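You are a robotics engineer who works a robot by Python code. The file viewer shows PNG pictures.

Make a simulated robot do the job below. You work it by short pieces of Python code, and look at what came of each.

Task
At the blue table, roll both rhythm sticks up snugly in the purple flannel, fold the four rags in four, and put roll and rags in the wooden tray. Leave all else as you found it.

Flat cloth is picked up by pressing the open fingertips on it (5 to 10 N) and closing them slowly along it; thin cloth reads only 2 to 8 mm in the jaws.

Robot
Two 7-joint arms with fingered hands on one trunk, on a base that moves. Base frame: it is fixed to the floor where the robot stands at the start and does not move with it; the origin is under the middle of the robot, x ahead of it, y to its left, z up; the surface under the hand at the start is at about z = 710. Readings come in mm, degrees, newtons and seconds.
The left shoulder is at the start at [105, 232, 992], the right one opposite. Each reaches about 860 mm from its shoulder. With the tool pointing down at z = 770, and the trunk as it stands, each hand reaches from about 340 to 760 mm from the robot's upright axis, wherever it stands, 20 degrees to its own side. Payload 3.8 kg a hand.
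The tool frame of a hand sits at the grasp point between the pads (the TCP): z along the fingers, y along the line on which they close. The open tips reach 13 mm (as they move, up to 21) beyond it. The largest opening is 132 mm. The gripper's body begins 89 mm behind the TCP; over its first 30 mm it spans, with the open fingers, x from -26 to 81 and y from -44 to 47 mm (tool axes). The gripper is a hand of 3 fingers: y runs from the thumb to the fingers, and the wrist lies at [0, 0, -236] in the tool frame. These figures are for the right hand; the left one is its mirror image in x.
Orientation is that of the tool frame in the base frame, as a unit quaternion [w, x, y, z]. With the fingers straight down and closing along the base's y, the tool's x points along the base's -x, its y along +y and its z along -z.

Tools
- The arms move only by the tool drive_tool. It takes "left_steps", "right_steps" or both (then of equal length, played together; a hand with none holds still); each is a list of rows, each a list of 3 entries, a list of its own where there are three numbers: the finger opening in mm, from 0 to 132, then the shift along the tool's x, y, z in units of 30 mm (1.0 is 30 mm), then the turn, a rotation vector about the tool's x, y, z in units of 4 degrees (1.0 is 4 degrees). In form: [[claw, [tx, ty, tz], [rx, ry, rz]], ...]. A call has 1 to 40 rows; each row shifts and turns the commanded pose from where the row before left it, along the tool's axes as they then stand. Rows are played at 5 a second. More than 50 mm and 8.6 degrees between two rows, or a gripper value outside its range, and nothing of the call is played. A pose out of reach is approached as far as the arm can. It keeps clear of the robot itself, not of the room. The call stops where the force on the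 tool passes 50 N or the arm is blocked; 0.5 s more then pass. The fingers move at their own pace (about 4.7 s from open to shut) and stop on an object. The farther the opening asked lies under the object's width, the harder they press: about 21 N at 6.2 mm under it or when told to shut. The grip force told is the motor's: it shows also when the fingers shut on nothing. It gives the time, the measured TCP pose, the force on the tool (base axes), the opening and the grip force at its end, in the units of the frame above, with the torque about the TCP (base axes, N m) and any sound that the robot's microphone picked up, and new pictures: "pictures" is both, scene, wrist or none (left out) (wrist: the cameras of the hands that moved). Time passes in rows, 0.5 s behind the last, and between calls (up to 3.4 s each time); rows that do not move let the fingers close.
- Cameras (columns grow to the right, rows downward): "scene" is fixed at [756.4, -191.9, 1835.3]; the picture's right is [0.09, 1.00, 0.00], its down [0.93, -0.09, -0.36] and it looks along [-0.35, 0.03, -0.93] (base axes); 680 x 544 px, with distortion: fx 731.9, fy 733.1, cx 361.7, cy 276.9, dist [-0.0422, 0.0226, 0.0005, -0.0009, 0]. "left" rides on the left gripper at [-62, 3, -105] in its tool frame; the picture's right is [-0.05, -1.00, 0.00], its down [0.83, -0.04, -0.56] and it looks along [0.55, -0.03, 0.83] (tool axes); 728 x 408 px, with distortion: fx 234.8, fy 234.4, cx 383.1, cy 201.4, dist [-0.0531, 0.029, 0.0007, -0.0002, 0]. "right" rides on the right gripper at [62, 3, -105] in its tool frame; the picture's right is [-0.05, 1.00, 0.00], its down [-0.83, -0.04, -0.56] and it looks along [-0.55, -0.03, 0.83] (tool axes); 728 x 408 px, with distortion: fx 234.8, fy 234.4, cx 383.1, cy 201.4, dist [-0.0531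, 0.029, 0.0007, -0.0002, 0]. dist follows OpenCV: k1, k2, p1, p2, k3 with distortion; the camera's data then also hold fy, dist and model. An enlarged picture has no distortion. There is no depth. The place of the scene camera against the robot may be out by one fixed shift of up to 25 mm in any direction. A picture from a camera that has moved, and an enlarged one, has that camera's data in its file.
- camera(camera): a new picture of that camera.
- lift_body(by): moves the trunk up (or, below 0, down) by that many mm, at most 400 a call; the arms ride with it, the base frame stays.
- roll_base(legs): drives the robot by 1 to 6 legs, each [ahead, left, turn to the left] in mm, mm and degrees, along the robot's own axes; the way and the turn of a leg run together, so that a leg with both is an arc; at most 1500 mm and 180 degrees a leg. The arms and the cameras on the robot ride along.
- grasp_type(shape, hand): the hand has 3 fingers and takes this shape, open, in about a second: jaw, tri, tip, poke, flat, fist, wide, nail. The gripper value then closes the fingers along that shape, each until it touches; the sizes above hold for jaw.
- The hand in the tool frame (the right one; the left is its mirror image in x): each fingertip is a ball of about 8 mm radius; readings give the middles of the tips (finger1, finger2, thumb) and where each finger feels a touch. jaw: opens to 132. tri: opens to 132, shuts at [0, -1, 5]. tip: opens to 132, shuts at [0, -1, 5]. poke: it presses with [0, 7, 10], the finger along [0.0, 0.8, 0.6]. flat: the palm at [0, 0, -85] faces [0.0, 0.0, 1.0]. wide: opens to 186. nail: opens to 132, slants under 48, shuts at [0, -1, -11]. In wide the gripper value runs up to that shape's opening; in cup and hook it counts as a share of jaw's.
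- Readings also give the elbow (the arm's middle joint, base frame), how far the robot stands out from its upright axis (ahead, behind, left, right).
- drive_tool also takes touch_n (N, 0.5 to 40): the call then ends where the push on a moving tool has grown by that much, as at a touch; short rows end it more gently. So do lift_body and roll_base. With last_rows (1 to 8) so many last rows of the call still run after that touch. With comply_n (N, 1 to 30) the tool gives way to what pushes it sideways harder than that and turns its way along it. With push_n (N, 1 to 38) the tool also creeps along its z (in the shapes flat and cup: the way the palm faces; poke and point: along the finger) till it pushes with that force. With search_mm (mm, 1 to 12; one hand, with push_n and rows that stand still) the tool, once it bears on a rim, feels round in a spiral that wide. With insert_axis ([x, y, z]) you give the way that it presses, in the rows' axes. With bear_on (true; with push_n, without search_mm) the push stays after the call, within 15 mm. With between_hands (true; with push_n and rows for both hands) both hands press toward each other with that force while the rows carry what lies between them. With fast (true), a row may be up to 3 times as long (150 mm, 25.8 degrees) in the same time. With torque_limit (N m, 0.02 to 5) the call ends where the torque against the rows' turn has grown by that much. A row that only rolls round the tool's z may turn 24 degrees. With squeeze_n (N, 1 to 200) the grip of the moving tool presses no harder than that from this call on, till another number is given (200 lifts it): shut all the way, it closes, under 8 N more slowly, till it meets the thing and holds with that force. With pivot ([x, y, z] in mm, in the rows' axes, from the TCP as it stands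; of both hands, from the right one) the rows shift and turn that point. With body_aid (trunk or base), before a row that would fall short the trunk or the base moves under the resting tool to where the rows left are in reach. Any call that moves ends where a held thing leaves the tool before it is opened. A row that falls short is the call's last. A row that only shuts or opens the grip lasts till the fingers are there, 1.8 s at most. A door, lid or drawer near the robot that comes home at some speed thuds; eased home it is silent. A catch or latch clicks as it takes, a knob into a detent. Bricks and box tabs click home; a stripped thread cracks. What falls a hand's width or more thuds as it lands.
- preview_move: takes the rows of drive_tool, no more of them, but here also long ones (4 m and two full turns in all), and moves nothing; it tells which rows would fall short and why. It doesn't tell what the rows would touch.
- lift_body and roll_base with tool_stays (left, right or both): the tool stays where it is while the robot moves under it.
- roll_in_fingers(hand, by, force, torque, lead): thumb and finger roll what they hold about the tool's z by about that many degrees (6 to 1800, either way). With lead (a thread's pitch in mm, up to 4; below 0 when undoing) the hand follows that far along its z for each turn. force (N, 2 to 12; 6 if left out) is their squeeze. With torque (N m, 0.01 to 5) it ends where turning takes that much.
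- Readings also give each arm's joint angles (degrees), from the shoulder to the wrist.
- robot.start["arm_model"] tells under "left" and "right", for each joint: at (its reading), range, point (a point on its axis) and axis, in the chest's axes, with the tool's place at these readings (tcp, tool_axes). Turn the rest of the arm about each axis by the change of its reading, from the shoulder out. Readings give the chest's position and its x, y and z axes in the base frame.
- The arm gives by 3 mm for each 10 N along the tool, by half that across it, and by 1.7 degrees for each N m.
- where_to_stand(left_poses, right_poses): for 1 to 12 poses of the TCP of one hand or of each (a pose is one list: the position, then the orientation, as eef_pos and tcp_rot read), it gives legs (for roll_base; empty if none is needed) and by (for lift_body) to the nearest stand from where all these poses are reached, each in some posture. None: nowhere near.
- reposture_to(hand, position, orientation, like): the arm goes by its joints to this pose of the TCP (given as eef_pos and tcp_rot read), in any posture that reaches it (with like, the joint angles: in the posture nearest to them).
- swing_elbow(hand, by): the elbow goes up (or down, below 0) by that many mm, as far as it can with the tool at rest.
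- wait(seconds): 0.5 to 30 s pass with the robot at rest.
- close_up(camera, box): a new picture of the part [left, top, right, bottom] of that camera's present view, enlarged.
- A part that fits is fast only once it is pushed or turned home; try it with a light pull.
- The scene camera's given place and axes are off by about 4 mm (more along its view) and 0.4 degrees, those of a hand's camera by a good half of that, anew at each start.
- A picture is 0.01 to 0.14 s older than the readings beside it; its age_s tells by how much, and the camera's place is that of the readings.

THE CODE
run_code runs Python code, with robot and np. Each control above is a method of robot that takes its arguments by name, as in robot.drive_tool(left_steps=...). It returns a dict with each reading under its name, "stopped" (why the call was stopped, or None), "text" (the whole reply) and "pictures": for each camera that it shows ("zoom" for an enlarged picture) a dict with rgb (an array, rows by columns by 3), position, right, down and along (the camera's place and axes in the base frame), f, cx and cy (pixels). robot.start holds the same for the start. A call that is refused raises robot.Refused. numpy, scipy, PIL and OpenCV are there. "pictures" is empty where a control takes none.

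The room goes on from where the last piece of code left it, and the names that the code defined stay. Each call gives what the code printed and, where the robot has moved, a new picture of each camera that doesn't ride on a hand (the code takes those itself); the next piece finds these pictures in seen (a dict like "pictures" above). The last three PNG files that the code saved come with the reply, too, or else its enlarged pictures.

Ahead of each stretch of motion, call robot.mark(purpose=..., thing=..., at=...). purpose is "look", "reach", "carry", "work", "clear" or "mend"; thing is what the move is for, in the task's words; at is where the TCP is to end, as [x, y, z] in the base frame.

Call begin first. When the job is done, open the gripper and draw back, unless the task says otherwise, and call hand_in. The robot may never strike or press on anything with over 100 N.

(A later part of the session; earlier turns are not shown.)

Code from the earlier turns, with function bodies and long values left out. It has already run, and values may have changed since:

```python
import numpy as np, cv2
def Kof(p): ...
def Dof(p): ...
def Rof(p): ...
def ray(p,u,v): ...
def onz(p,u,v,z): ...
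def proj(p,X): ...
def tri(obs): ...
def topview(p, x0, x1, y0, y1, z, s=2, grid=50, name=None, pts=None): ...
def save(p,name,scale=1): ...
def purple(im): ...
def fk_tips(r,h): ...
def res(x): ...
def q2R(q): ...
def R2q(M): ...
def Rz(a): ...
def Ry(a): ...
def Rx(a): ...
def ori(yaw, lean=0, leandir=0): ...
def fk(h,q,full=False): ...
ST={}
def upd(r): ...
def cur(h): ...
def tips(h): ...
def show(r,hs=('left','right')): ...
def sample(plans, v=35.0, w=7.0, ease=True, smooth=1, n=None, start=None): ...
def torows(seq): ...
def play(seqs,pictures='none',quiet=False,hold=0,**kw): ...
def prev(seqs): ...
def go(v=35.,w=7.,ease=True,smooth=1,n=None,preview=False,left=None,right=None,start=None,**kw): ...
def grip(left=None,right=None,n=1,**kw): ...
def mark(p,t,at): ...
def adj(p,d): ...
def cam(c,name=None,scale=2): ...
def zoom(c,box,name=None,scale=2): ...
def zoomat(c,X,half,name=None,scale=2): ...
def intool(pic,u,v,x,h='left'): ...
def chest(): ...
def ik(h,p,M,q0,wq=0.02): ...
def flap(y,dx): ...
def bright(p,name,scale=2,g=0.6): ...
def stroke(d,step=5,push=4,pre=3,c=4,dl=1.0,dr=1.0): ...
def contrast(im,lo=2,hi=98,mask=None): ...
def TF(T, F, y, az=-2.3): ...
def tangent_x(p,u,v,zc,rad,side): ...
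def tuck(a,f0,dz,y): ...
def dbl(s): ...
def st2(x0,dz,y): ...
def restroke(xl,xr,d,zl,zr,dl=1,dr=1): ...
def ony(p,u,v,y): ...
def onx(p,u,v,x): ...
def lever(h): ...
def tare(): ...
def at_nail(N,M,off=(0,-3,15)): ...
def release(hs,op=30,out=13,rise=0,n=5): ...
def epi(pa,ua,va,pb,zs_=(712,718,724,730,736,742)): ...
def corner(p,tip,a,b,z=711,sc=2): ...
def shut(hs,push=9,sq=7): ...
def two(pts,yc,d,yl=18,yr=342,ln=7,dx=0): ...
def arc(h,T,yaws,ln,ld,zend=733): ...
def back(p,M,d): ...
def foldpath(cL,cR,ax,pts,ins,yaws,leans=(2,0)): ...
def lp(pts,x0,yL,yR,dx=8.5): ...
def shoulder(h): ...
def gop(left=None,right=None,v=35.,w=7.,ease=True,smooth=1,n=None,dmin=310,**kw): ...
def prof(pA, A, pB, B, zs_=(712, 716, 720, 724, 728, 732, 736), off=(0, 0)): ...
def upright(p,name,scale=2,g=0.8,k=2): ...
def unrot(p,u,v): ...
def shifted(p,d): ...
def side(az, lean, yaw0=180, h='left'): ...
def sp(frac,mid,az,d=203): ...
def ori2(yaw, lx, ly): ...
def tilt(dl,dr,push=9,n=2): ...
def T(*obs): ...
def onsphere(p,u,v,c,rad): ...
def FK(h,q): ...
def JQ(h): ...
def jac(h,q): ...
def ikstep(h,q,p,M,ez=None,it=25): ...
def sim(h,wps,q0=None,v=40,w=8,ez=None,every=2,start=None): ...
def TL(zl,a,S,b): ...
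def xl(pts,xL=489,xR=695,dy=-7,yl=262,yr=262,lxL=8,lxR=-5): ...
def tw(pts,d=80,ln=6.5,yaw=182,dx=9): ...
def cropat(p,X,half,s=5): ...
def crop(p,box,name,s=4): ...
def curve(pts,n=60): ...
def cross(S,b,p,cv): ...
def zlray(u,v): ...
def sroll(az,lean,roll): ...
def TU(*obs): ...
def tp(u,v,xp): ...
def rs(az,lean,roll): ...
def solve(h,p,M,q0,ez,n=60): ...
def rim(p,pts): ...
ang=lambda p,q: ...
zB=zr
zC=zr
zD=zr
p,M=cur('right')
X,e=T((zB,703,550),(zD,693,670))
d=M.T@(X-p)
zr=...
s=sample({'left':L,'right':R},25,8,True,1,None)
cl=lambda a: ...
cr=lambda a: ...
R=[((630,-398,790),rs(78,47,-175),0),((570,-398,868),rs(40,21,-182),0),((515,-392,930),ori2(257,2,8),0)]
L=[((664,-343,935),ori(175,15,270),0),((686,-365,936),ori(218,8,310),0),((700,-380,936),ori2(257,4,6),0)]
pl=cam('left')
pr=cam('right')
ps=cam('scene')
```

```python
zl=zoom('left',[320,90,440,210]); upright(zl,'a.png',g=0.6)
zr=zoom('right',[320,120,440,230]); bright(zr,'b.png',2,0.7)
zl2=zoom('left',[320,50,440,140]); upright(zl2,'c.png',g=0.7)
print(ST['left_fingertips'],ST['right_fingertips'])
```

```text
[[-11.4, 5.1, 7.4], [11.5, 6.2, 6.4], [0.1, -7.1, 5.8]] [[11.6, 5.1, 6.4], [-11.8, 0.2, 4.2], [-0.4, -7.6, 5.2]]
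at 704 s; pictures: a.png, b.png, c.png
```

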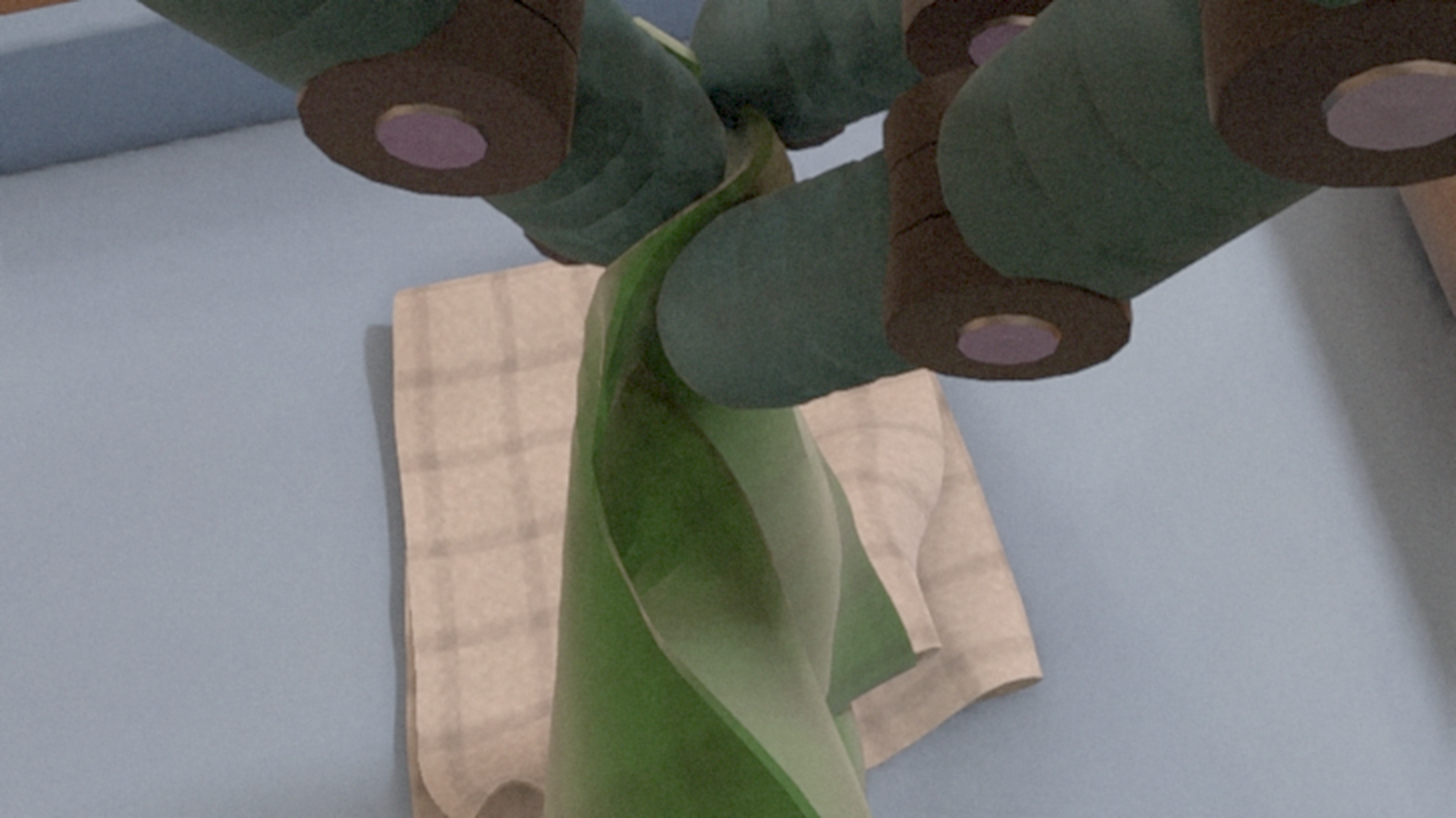

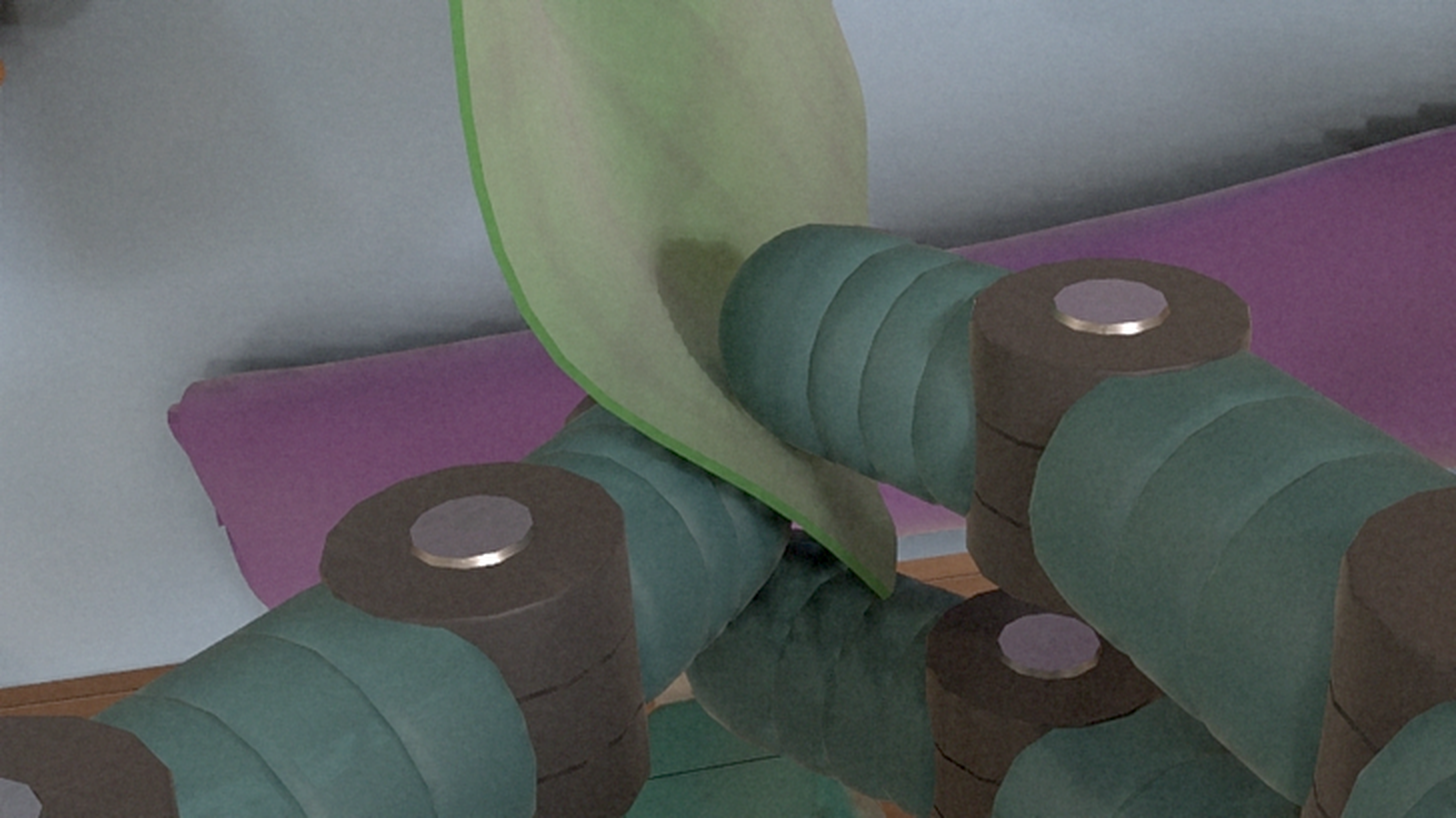

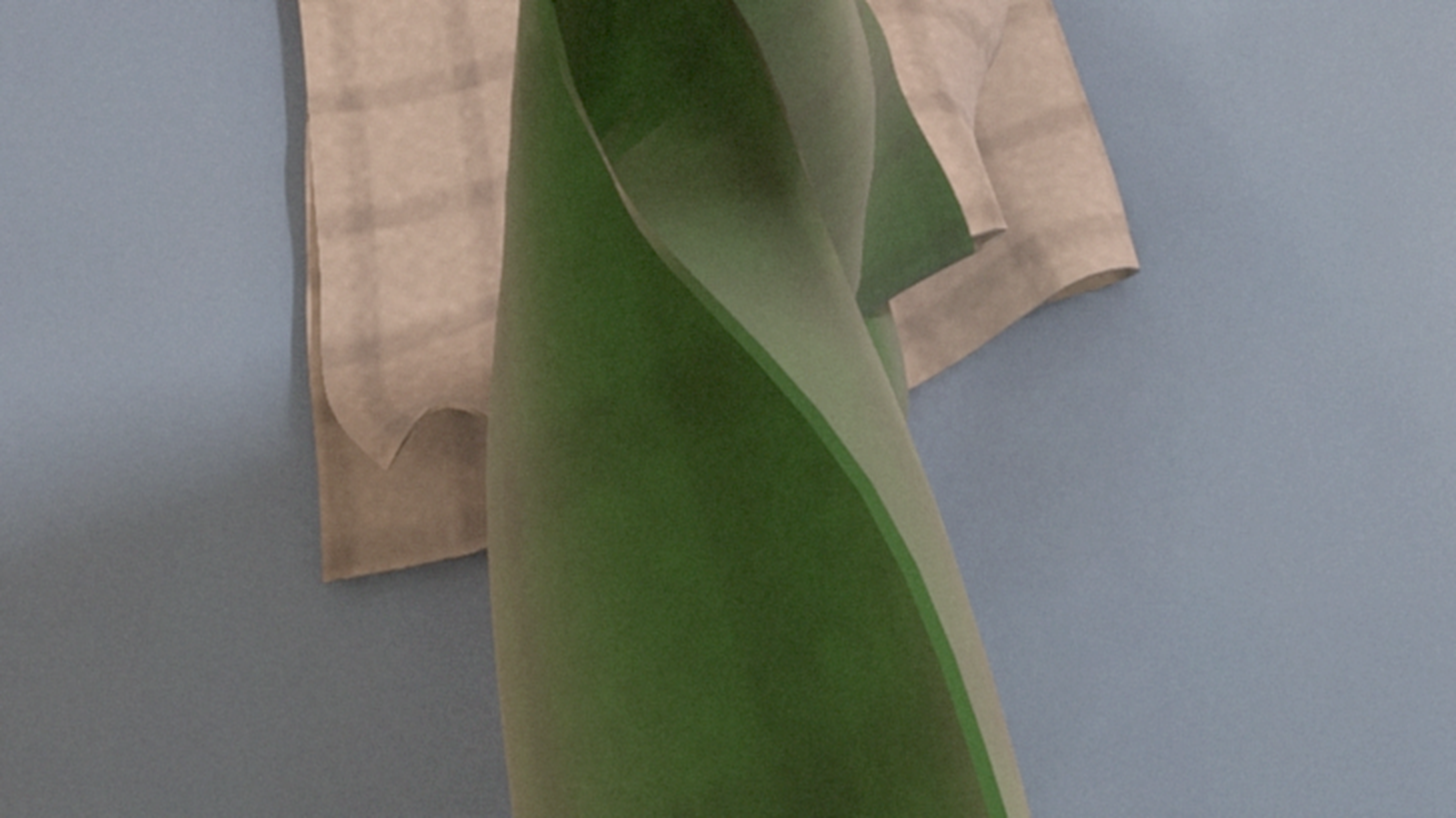

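```python
PL=[(693,-366,934,-2),(689,-334,906,-5),(686,-288,862,-7),(686,-238,815,-8)]
PR=[(498,-373,938,-2),(493,-340,908,-5),(490,-290,865,-7),(490,-234,819,-8)]
L=[((x,y,z),ori2(258,7,ly),0,17) for x,y,z,ly in PL]; R=[((x,y,z),ori2(258,5,ly),0,17) for x,y,z,ly in PR]
sim('left',L,every=4); sim('right',R,every=4)
go(left=L,right=R,preview=True)
mark('work','green rag',[686,-238,815])
r=gop(left=L,right=R,v=17,w=6)
print(ST['left_elbow'],ST['right_elbow'])
pl=cam('left'); upright(pl,'a.png')
pr=cam('right'); bright(pr,'b.png',2,0.8)
ps=cam('scene'); bright(ps,'c.png',2)
```

```text
0 [116  24 -77  70  91 -95 -33] elbow [ 557. -134. 1167.] margin 20 j 6
4 [108  39 -74  91  87 -83 -27] elbow [ 556.  -39. 1144.] margin 31 j 6
8 [101  46 -75  98  84 -77 -28] elbow [ 542.   12. 1120.] margin 37 j 6
12 [ 95  52 -76 100  81 -72 -32] elbow [ 524.   51. 1100.] margin 43 j 6
13 [ 94  53 -77 101  80 -71 -33] elbow [ 521.   56. 1097.] margin 43 j 4
0 [ 91  50 -52 132 -91  98  22] elbow [ 525. -712. 1087.] margin 12 j 4
4 [100  35 -63 126 -93 106  33] elbow [ 557. -616. 1099.] margin 8 j 6
8 [100  24 -69 117 -99 105  34] elbow [ 558. -560. 1078.] margin 10 j 6
12 [ 100   15  -75  106 -104  102   33] elbow [ 549. -509. 1058.] margin 13 j 6
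14 [  99   11  -76  101 -106  101   32] elbow [ 543. -491. 1052.] margin 14 j 6
preview: every row is in reach
left fingertips at the last pose, as now bent (base frame): [[674.0, -242.0, 807.0], [697.0, -248.0, 811.0], [688.0, -233.0, 809.0]]
right fingertips at the last pose, as now bent (base frame): [[501.0, -241.0, 814.0], [478.0, -231.0, 813.0], [492.0, -226.0, 813.0]]
t 707.6 stopped: None
  left [ 685.6 -238.3  814.2] yaw -102.5 z [ 0.12 -0.14 -0.98] F [0.6, -0.4, 0.3] gap 0.0 gf 9.5 q [94, 53, -77, 100, 80, -71, -33]
  right [ 489.1 -233.8  818.6] yaw -102.2 z [ 0.08 -0.14 -0.99] F [0.1, -0.3, 0.5] gap 0.0 gf 7.4 q [106, 13, -82, 101, -100, 93, 33]
  | left joints allow a turn about the tool's z of: [140.0, -210.0]
  | right joints allow a turn about the tool's z of: [140.0, -200.0]
  | stops so far: 2
[521.1, 55.9, 1097.2] [548.8, -488.0, 1089.1]
at 708 s; pictures: scene, a.png, b.png, c.png
```

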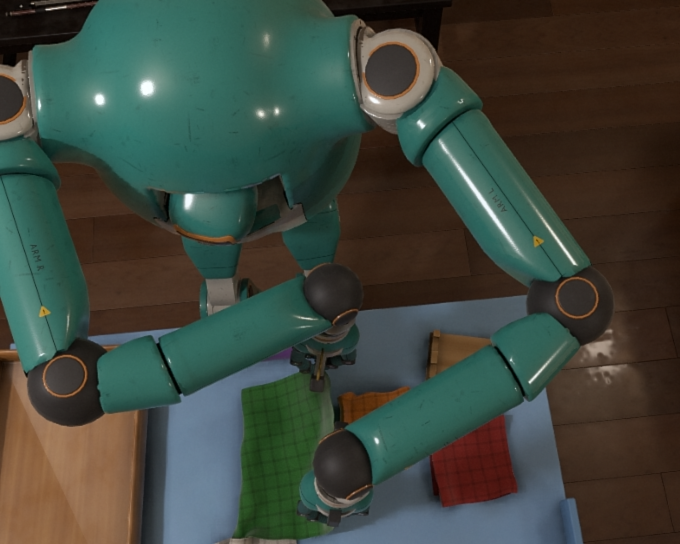

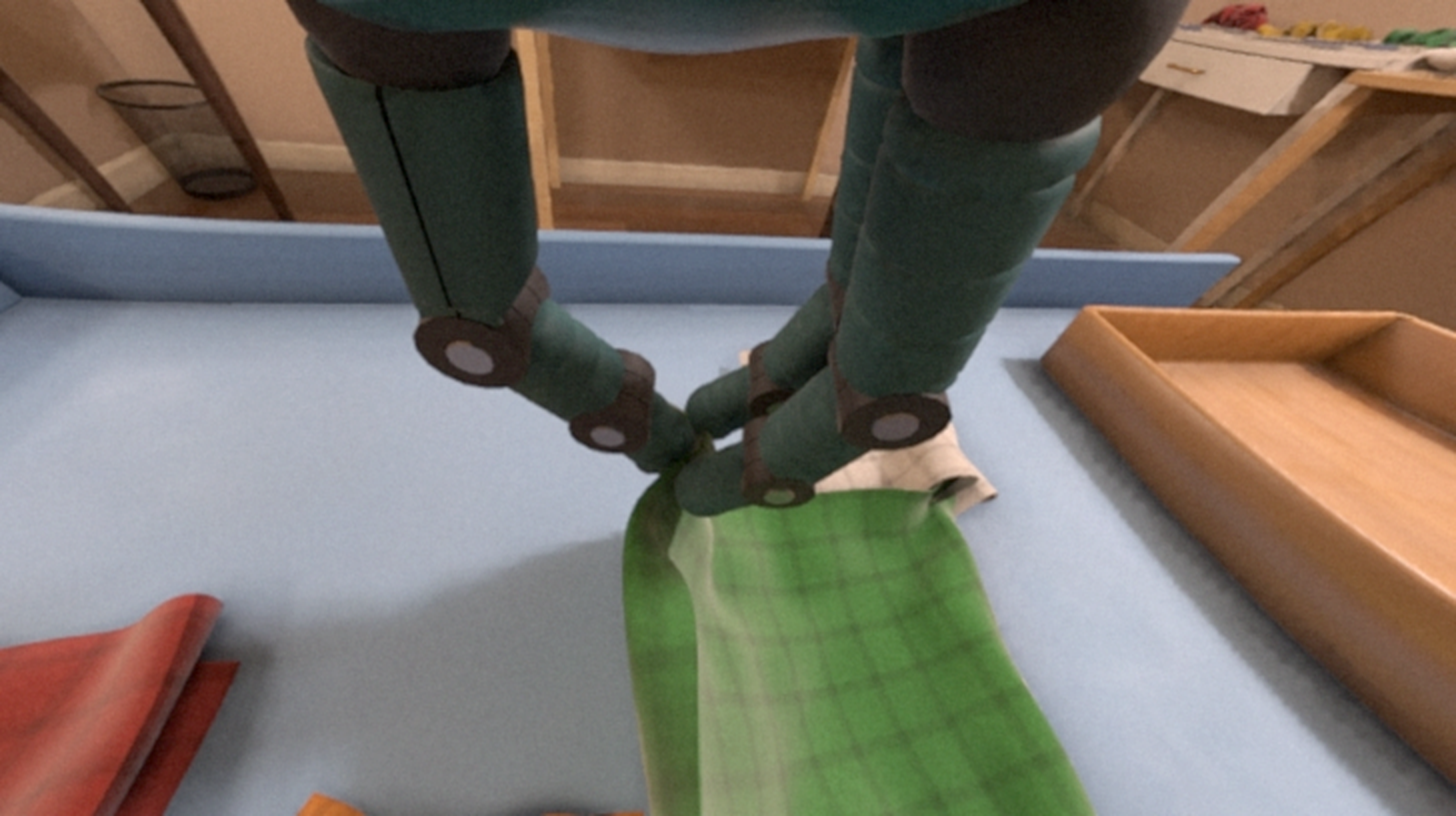

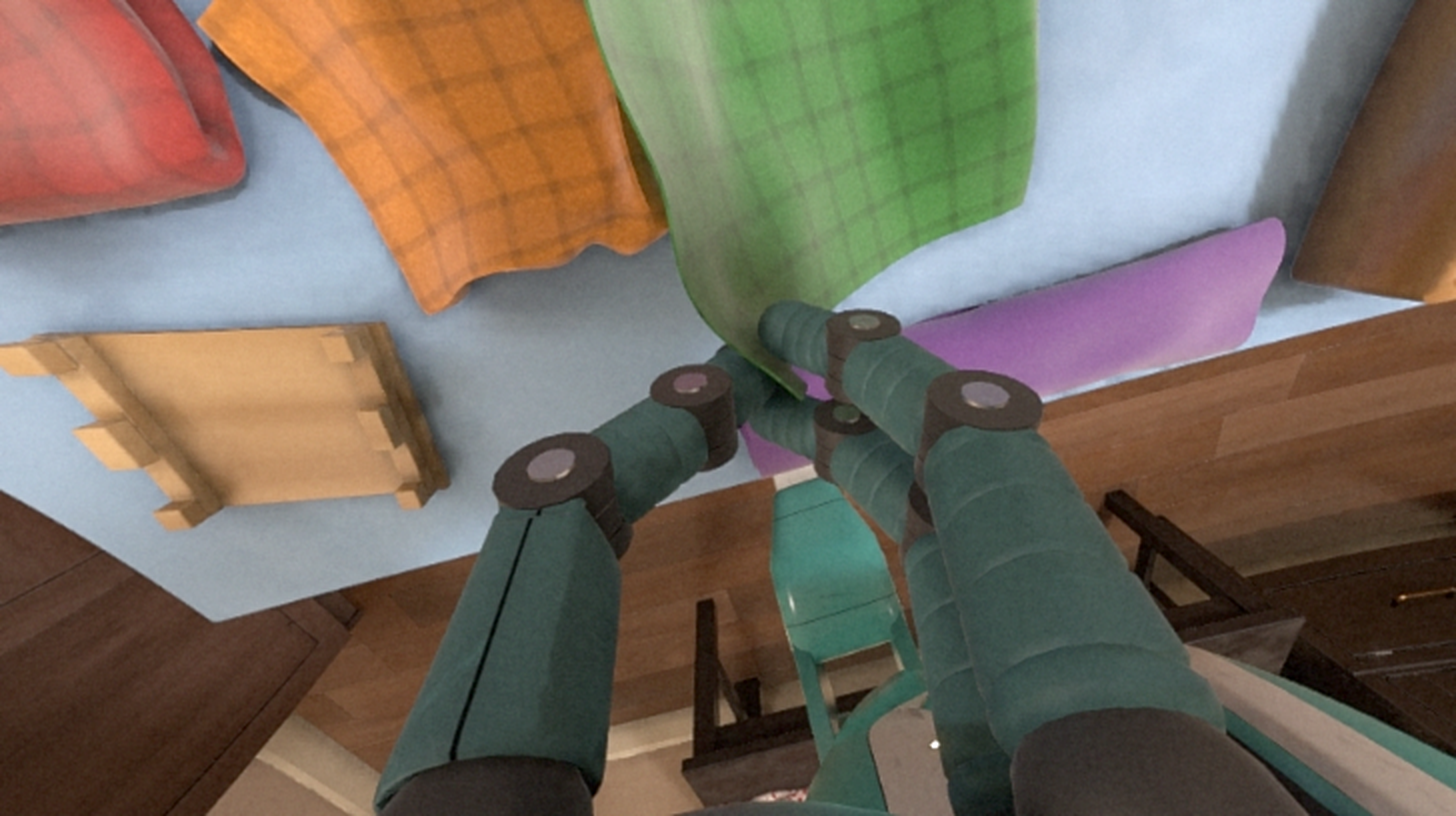

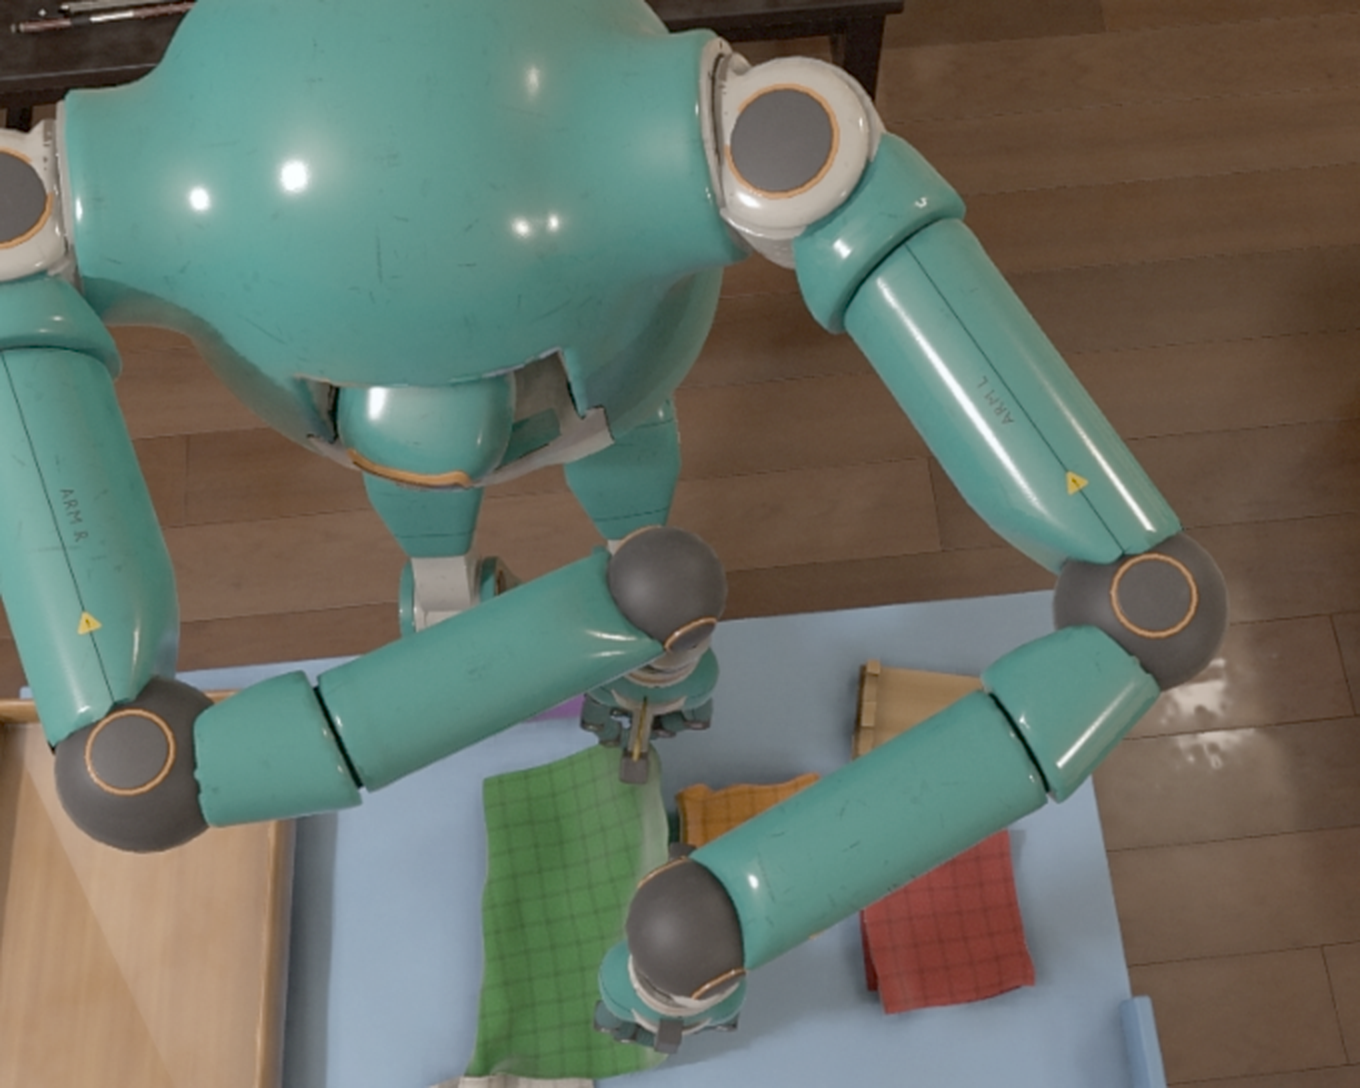

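```python
for u,v in [(484,779),(487,870),(483,960),(470,1070),(600,745)]: print(onz(ps,u/2,v/2,712).round(1))
print('A right-told',onz(pr,1023/2,205/2,712).round(1))
topview(pl,560,820,-440,-200,716,s=3,grid=20,name='a.png')
zl=zoom('left',[210,120,350,200]); upright(zl,'b.png',g=0.7)
```

```text
[ 486.4 -359.9  712. ]
[ 556.8 -360.9  712. ]
[ 623.1 -367.1  712. ]
[ 700.  -380.3  712. ]
[ 468.9 -268.   712. ]
A right-told [ 488.6 -368.8  712. ]
at 708 s; pictures: a.png, b.png
```

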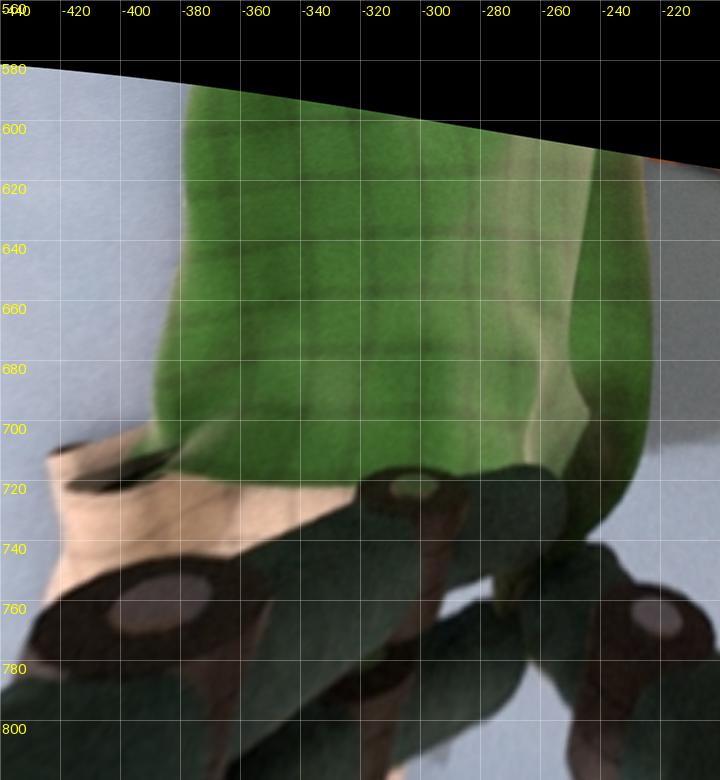

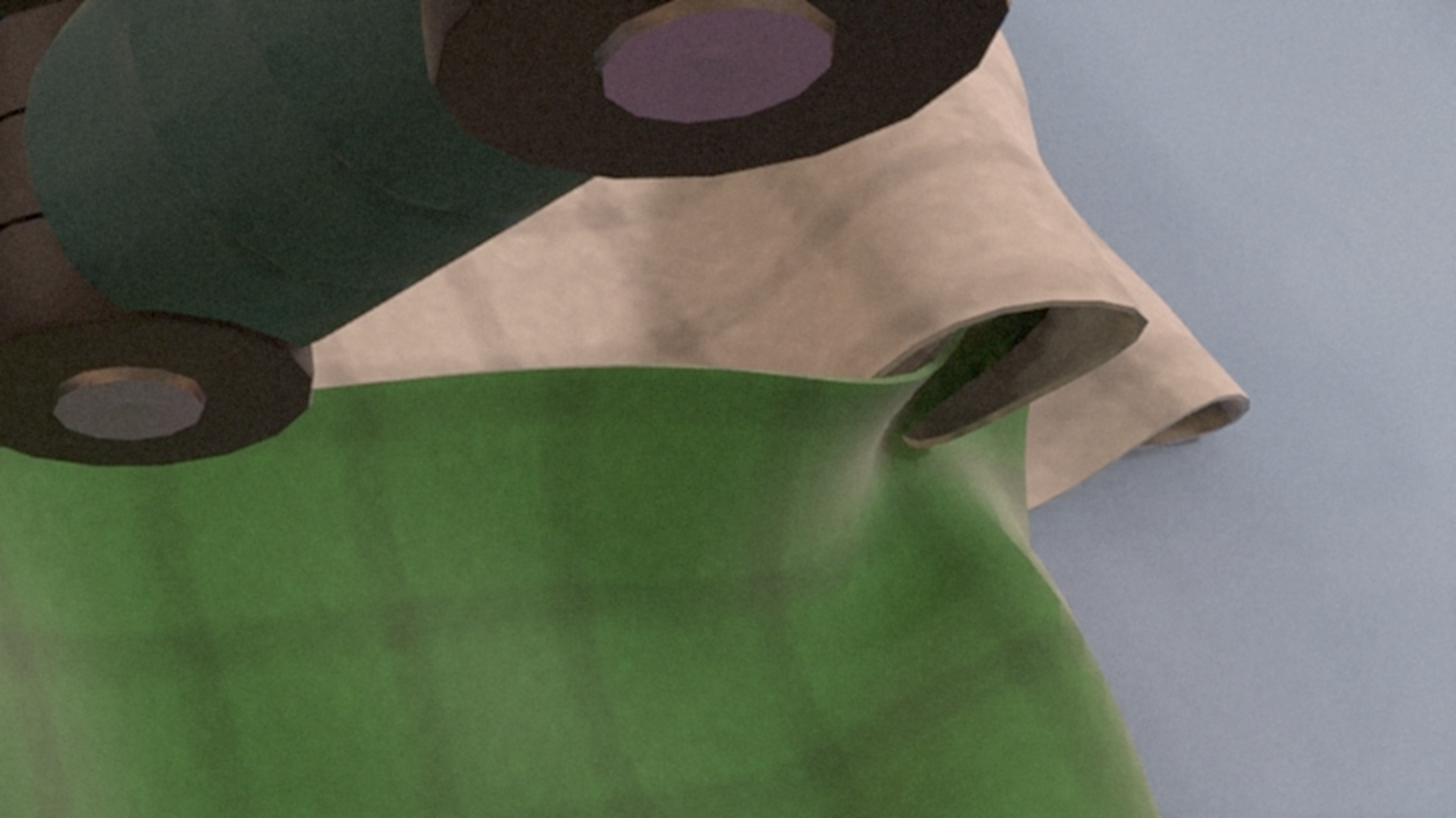

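```python
PL=[(690,-254,807,3),(693,-290,788,14),(696,-323,765,22),(697,-351,744,26)]
PR=[(493,-252,807,3),(496,-289,785,14),(498,-322,758,22),(499,-350,735,26)]
L=[((x,y,z),ori2(262,10,ly),0,v) for (x,y,z,ly),v in zip(PL,(12,14,12,8))]; R=[((x,y,z),ori2(262,7,ly),0,v) for (x,y,z,ly),v in zip(PR,(12,14,12,8))]
sim('left',L,every=4); sim('right',R,every=4)
go(left=L,right=R,preview=True)
mark('work','green rag',[697,-351,744])
r=gop(left=L,right=R,v=14,w=5)
print(ST['left_elbow'],ST['right_elbow'])
pl=cam('left'); upright(pl,'a.png')
pr=cam('right'); bright(pr,'b.png',2,0.8)
ps=cam('scene'); bright(ps,'c.png',2)
```

```text
0 [ 94  53 -77 100  80 -71 -33] elbow [ 521.   57. 1097.] margin 43 j 4
4 [101  36 -84  90  73 -84 -20] elbow [ 554.  -41. 1095.] margin 30 j 6
8 [103  20 -89  73  73 -90 -21] elbow [ 555. -129. 1078.] margin 24 j 6
12 [103  10 -91  59  72 -92 -24] elbow [ 541. -183. 1061.] margin 23 j 6
14 [102   6 -92  53  72 -92 -26] elbow [ 534. -202. 1055.] margin 23 j 6
0 [ 106   13  -82  101 -100   93   33] elbow [ 549. -488. 1089.] margin 22 j 6
4 [  97   29  -84  120 -115   79   32] elbow [ 554. -592. 1064.] margin 23 j 4
8 [  87   43  -86  128 -127   66   28] elbow [ 527. -682. 1038.] margin 15 j 4
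12 [  81   51  -87  130 -133   56   24] elbow [ 501. -728. 1028.] margin 14 j 4
14 [  80   53  -88  130 -134   53   22] elbow [ 493. -741. 1026.] margin 14 j 4
preview: every row is in reach
left fingertips at the last pose, as now bent (base frame): [[686.0, -351.0, 735.0], [710.0, -356.0, 738.0], [699.0, -343.0, 743.0]]
right fingertips at the last pose, as now bent (base frame): [[512.0, -353.0, 727.0], [488.0, -346.0, 731.0], [501.0, -340.0, 734.0]]
t 711.2 stopped: None
  left [ 697.7 -351.1  744.5] yaw -96.4 z [ 0.16  0.43 -0.89] F [-0.3, -0.4, 0.2] gap 0.0 gf 9.5 q [102, 6, -90, 53, 71, -92, -26]
  right [ 499.2 -350.5  735.3] yaw -97.5 z [ 0.11  0.43 -0.9 ] F [0.6, -0.7, 0.5] gap 0.0 gf 8.2 q [80, 53, -88, 130, -134, 54, 22]
  | left joints allow a turn about the tool's z of: [140.0, -230.0]
  | right joints allow a turn about the tool's z of: [220.0, -250.0]
  | stops so far: 2
[533.9, -201.2, 1051.9] [493.1, -740.1, 1025.9]
at 711 s; pictures: scene, a.png, b.png, c.png
```

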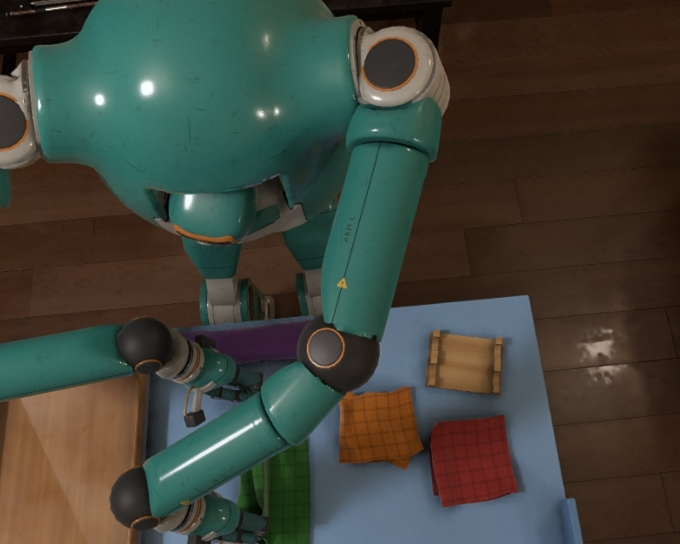

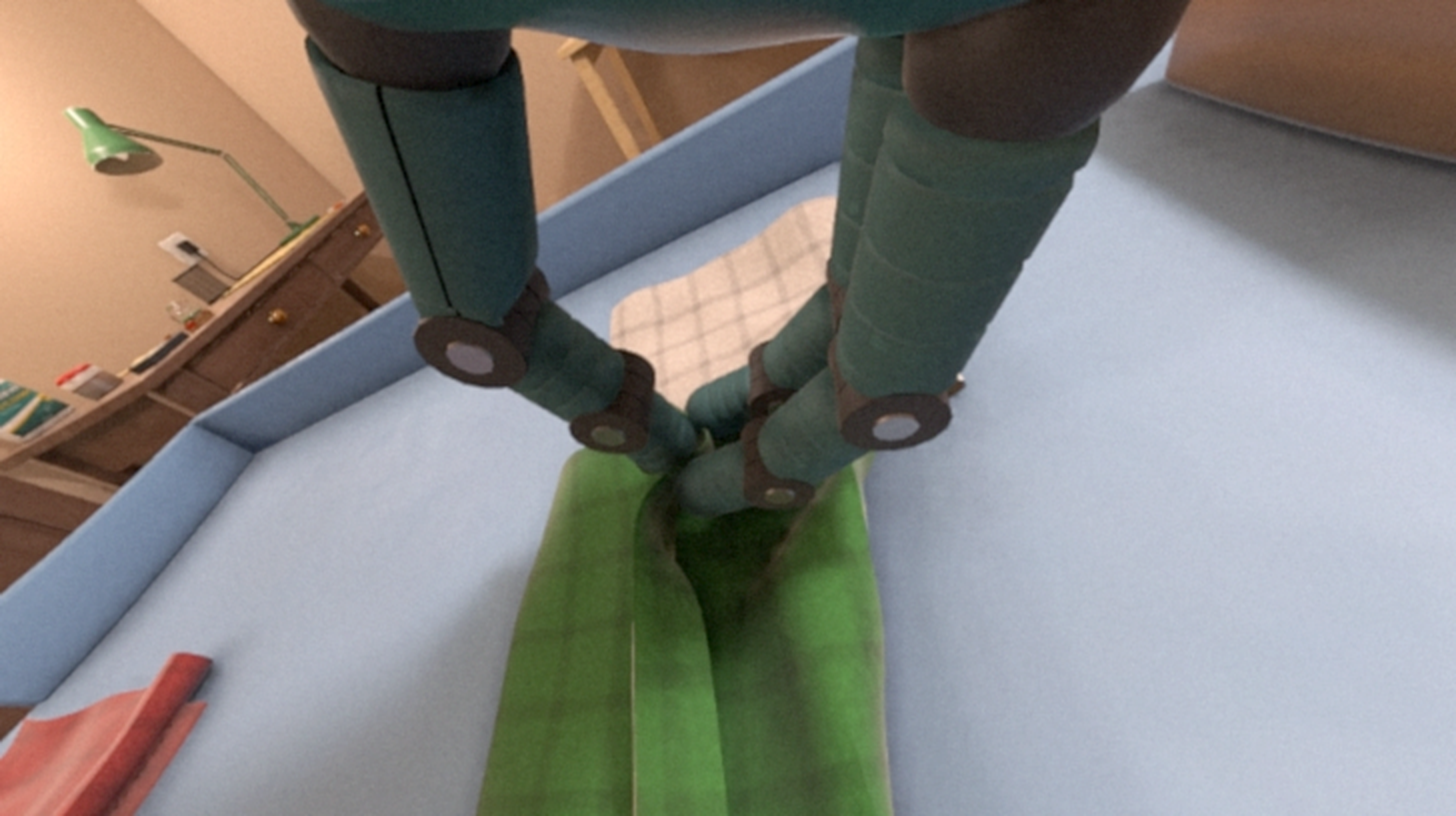

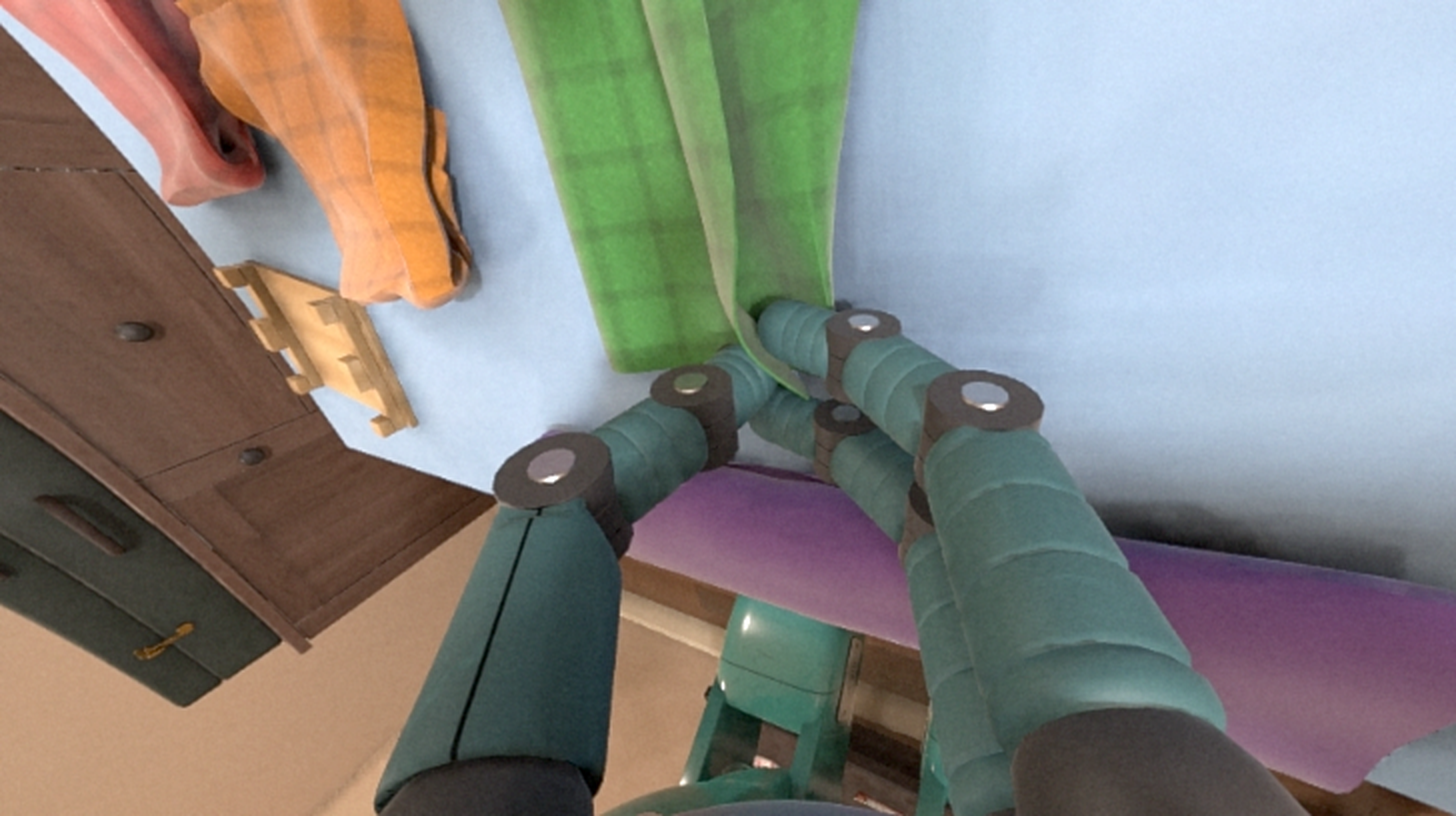

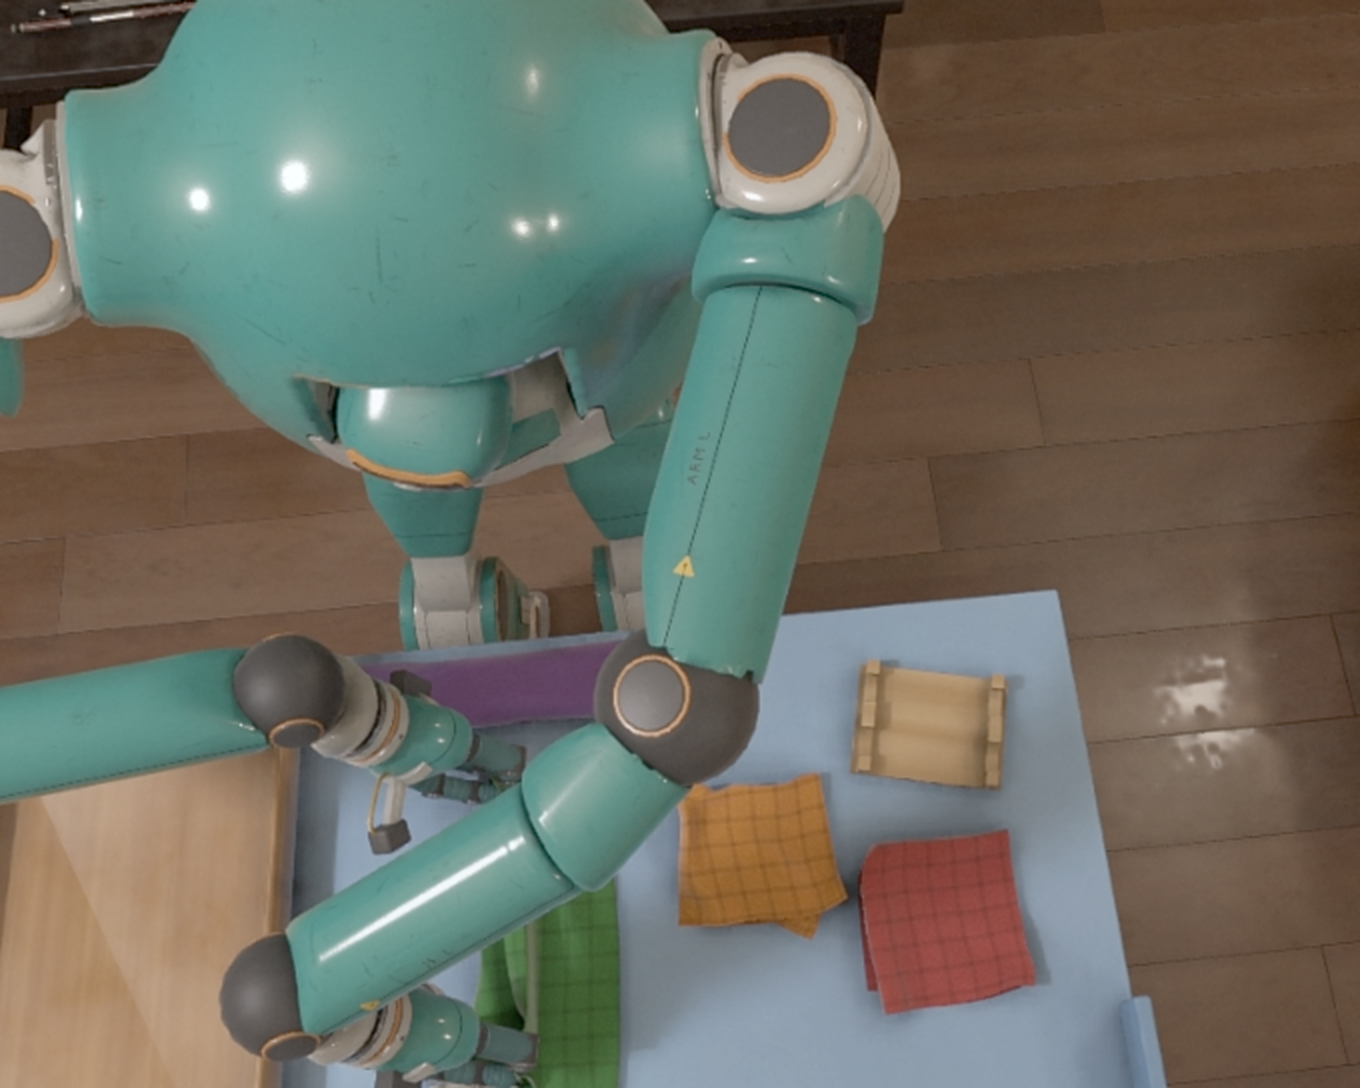

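```python
ML=ori2(262,10,26); MR=ori2(262,7,26)
L=[((693,-368,762),ML,22,10),((686,-380,796),ori2(256,9,20),24,20),((660,-305,818),ori2(222,4,4),38,28),((600,-268,812),ori2(182,-2,-6.3),50,25)]
R=[((499,-374,748),MR,22,10),((503,-390,782),ori2(256,6,22),24,20),((535,-402,808),ori2(220,2,14),38,28),((604,-372,813),ori2(182,-1.2,6.3),50,25)]
sim('left',L,every=4); sim('right',R,every=4)
s=sample({'left':L,'right':R},25,8,True,1,None)
print([round(np.linalg.norm(a[0]-b[0])) for a,b in zip(s['left'],s['right'])])
print('wrists',[round(np.linalg.norm(a[0]-236*a[1][:,2]-b[0]+236*b[1][:,2])) for a,b in zip(s['left'],s['right'])])
go(left=L,right=R,preview=True)
mark('clear','green rag',[600,-268,812])
r=grip(left=22,right=22,n=1)
r=gop(left=L,right=R,v=25,w=8)
print(ST['left_elbow'],ST['right_elbow'])
pl=cam('left'); upright(pl,'a.png')
pr=cam('right'); bright(pr,'b.png',2,0.8)
ps=cam('scene'); bright(ps,'c.png',2)
```

```text
0 [102   6 -90  53  71 -92 -26] elbow [ 533. -201. 1052.] margin 22 j 6
4 [105   7 -87  57  73 -94 -27] elbow [ 538. -201. 1071.] margin 20 j 6
8 [103  27 -82  84  77 -88 -44] elbow [ 559.  -95. 1095.] margin 26 j 6
12 [ 99  42 -79 100  81 -81 -72] elbow [ 547.   -6. 1098.] margin 33 j 6
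16 [ 95  50 -78 109  85 -76 -99] elbow [ 528.   42. 1095.] margin 34 j 4
0 [  80   53  -88  130 -134   54   22] elbow [ 493. -740. 1026.] margin 14 j 4
4 [  82   59  -87  134 -129   54   22] elbow [ 484. -765. 1054.] margin 9 j 4
8 [  87   60  -81  133 -114   63   39] elbow [ 494. -760. 1081.] margin 11 j 4
12 [  91   55  -77  123 -103   71   61] elbow [ 514. -732. 1086.] margin 21 j 4
16 [ 94  46 -76 107 -97  78  79] elbow [ 536. -686. 1085.] margin 36 j 4
[199, 198, 196, 194, 190, 184, 176, 168, 162, 159, 154, 142, 128, 115, 107, 104, 104]
wrists [186, 185, 185, 183, 179, 173, 166, 162, 163, 169, 175, 171, 163, 158, 155, 155, 156]
preview: every row is in reach
left fingertips at the last pose, as now bent (base frame): [[594.0, -257.0, 804.0], [594.0, -281.0, 808.0], [607.0, -268.0, 807.0]]
right fingertips at the last pose, as now bent (base frame): [[599.0, -383.0, 805.0], [603.0, -359.0, 811.0], [612.0, -371.0, 808.0]]
t 712.1 stopped: None
  left [ 697.9 -350.9  744.5] yaw -96.4 z [ 0.16  0.43 -0.89] F [0.2, -0.3, 0.2] gap 23.2 gf 0.1 q [102, 6, -90, 54, 71, -92, -26]
  right [ 498.9 -350.2  735.4] yaw -97.5 z [ 0.11  0.43 -0.9 ] F [-0.1, -0.7, 0.5] gap 23.2 gf 0.0 q [80, 53, -88, 130, -134, 54, 22]
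  | left_mean force: [-0.05, -0.32, 0.25]
  | right_mean force: [0.25, -0.57, 0.43]
  | left joints allow a turn about the tool's z of: [140.0, -230.0]
  | right joints allow a turn about the tool's z of: [220.0, -250.0]
  | stops so far: 2
t 715.8 stopped: None
  left [ 599.9 -268.6  812.2] yaw -178.0 z [-0.03 -0.11 -0.99] F [0.8, -0.5, 0.1] gap 49.9 gf 0.0 q [95, 50, -79, 110, 85, -75, -98]
  right [ 603.4 -371.5  813.2] yaw -178.0 z [-0.02  0.11 -0.99] F [-0.2, -0.3, 0.4] gap 50.2 gf 0.1 q [94, 46, -76, 107, -97, 78, 79]
  | left joints allow a turn about the tool's z of: [70.0, -270.0]
  | right joints allow a turn about the tool's z of: [90.0, -250.0]
  | stops so far: 2
[529.2, 41.0, 1097.0] [536.0, -686.1, 1082.9]
at 716 s; pictures: scene, a.png, b.png, c.png
```

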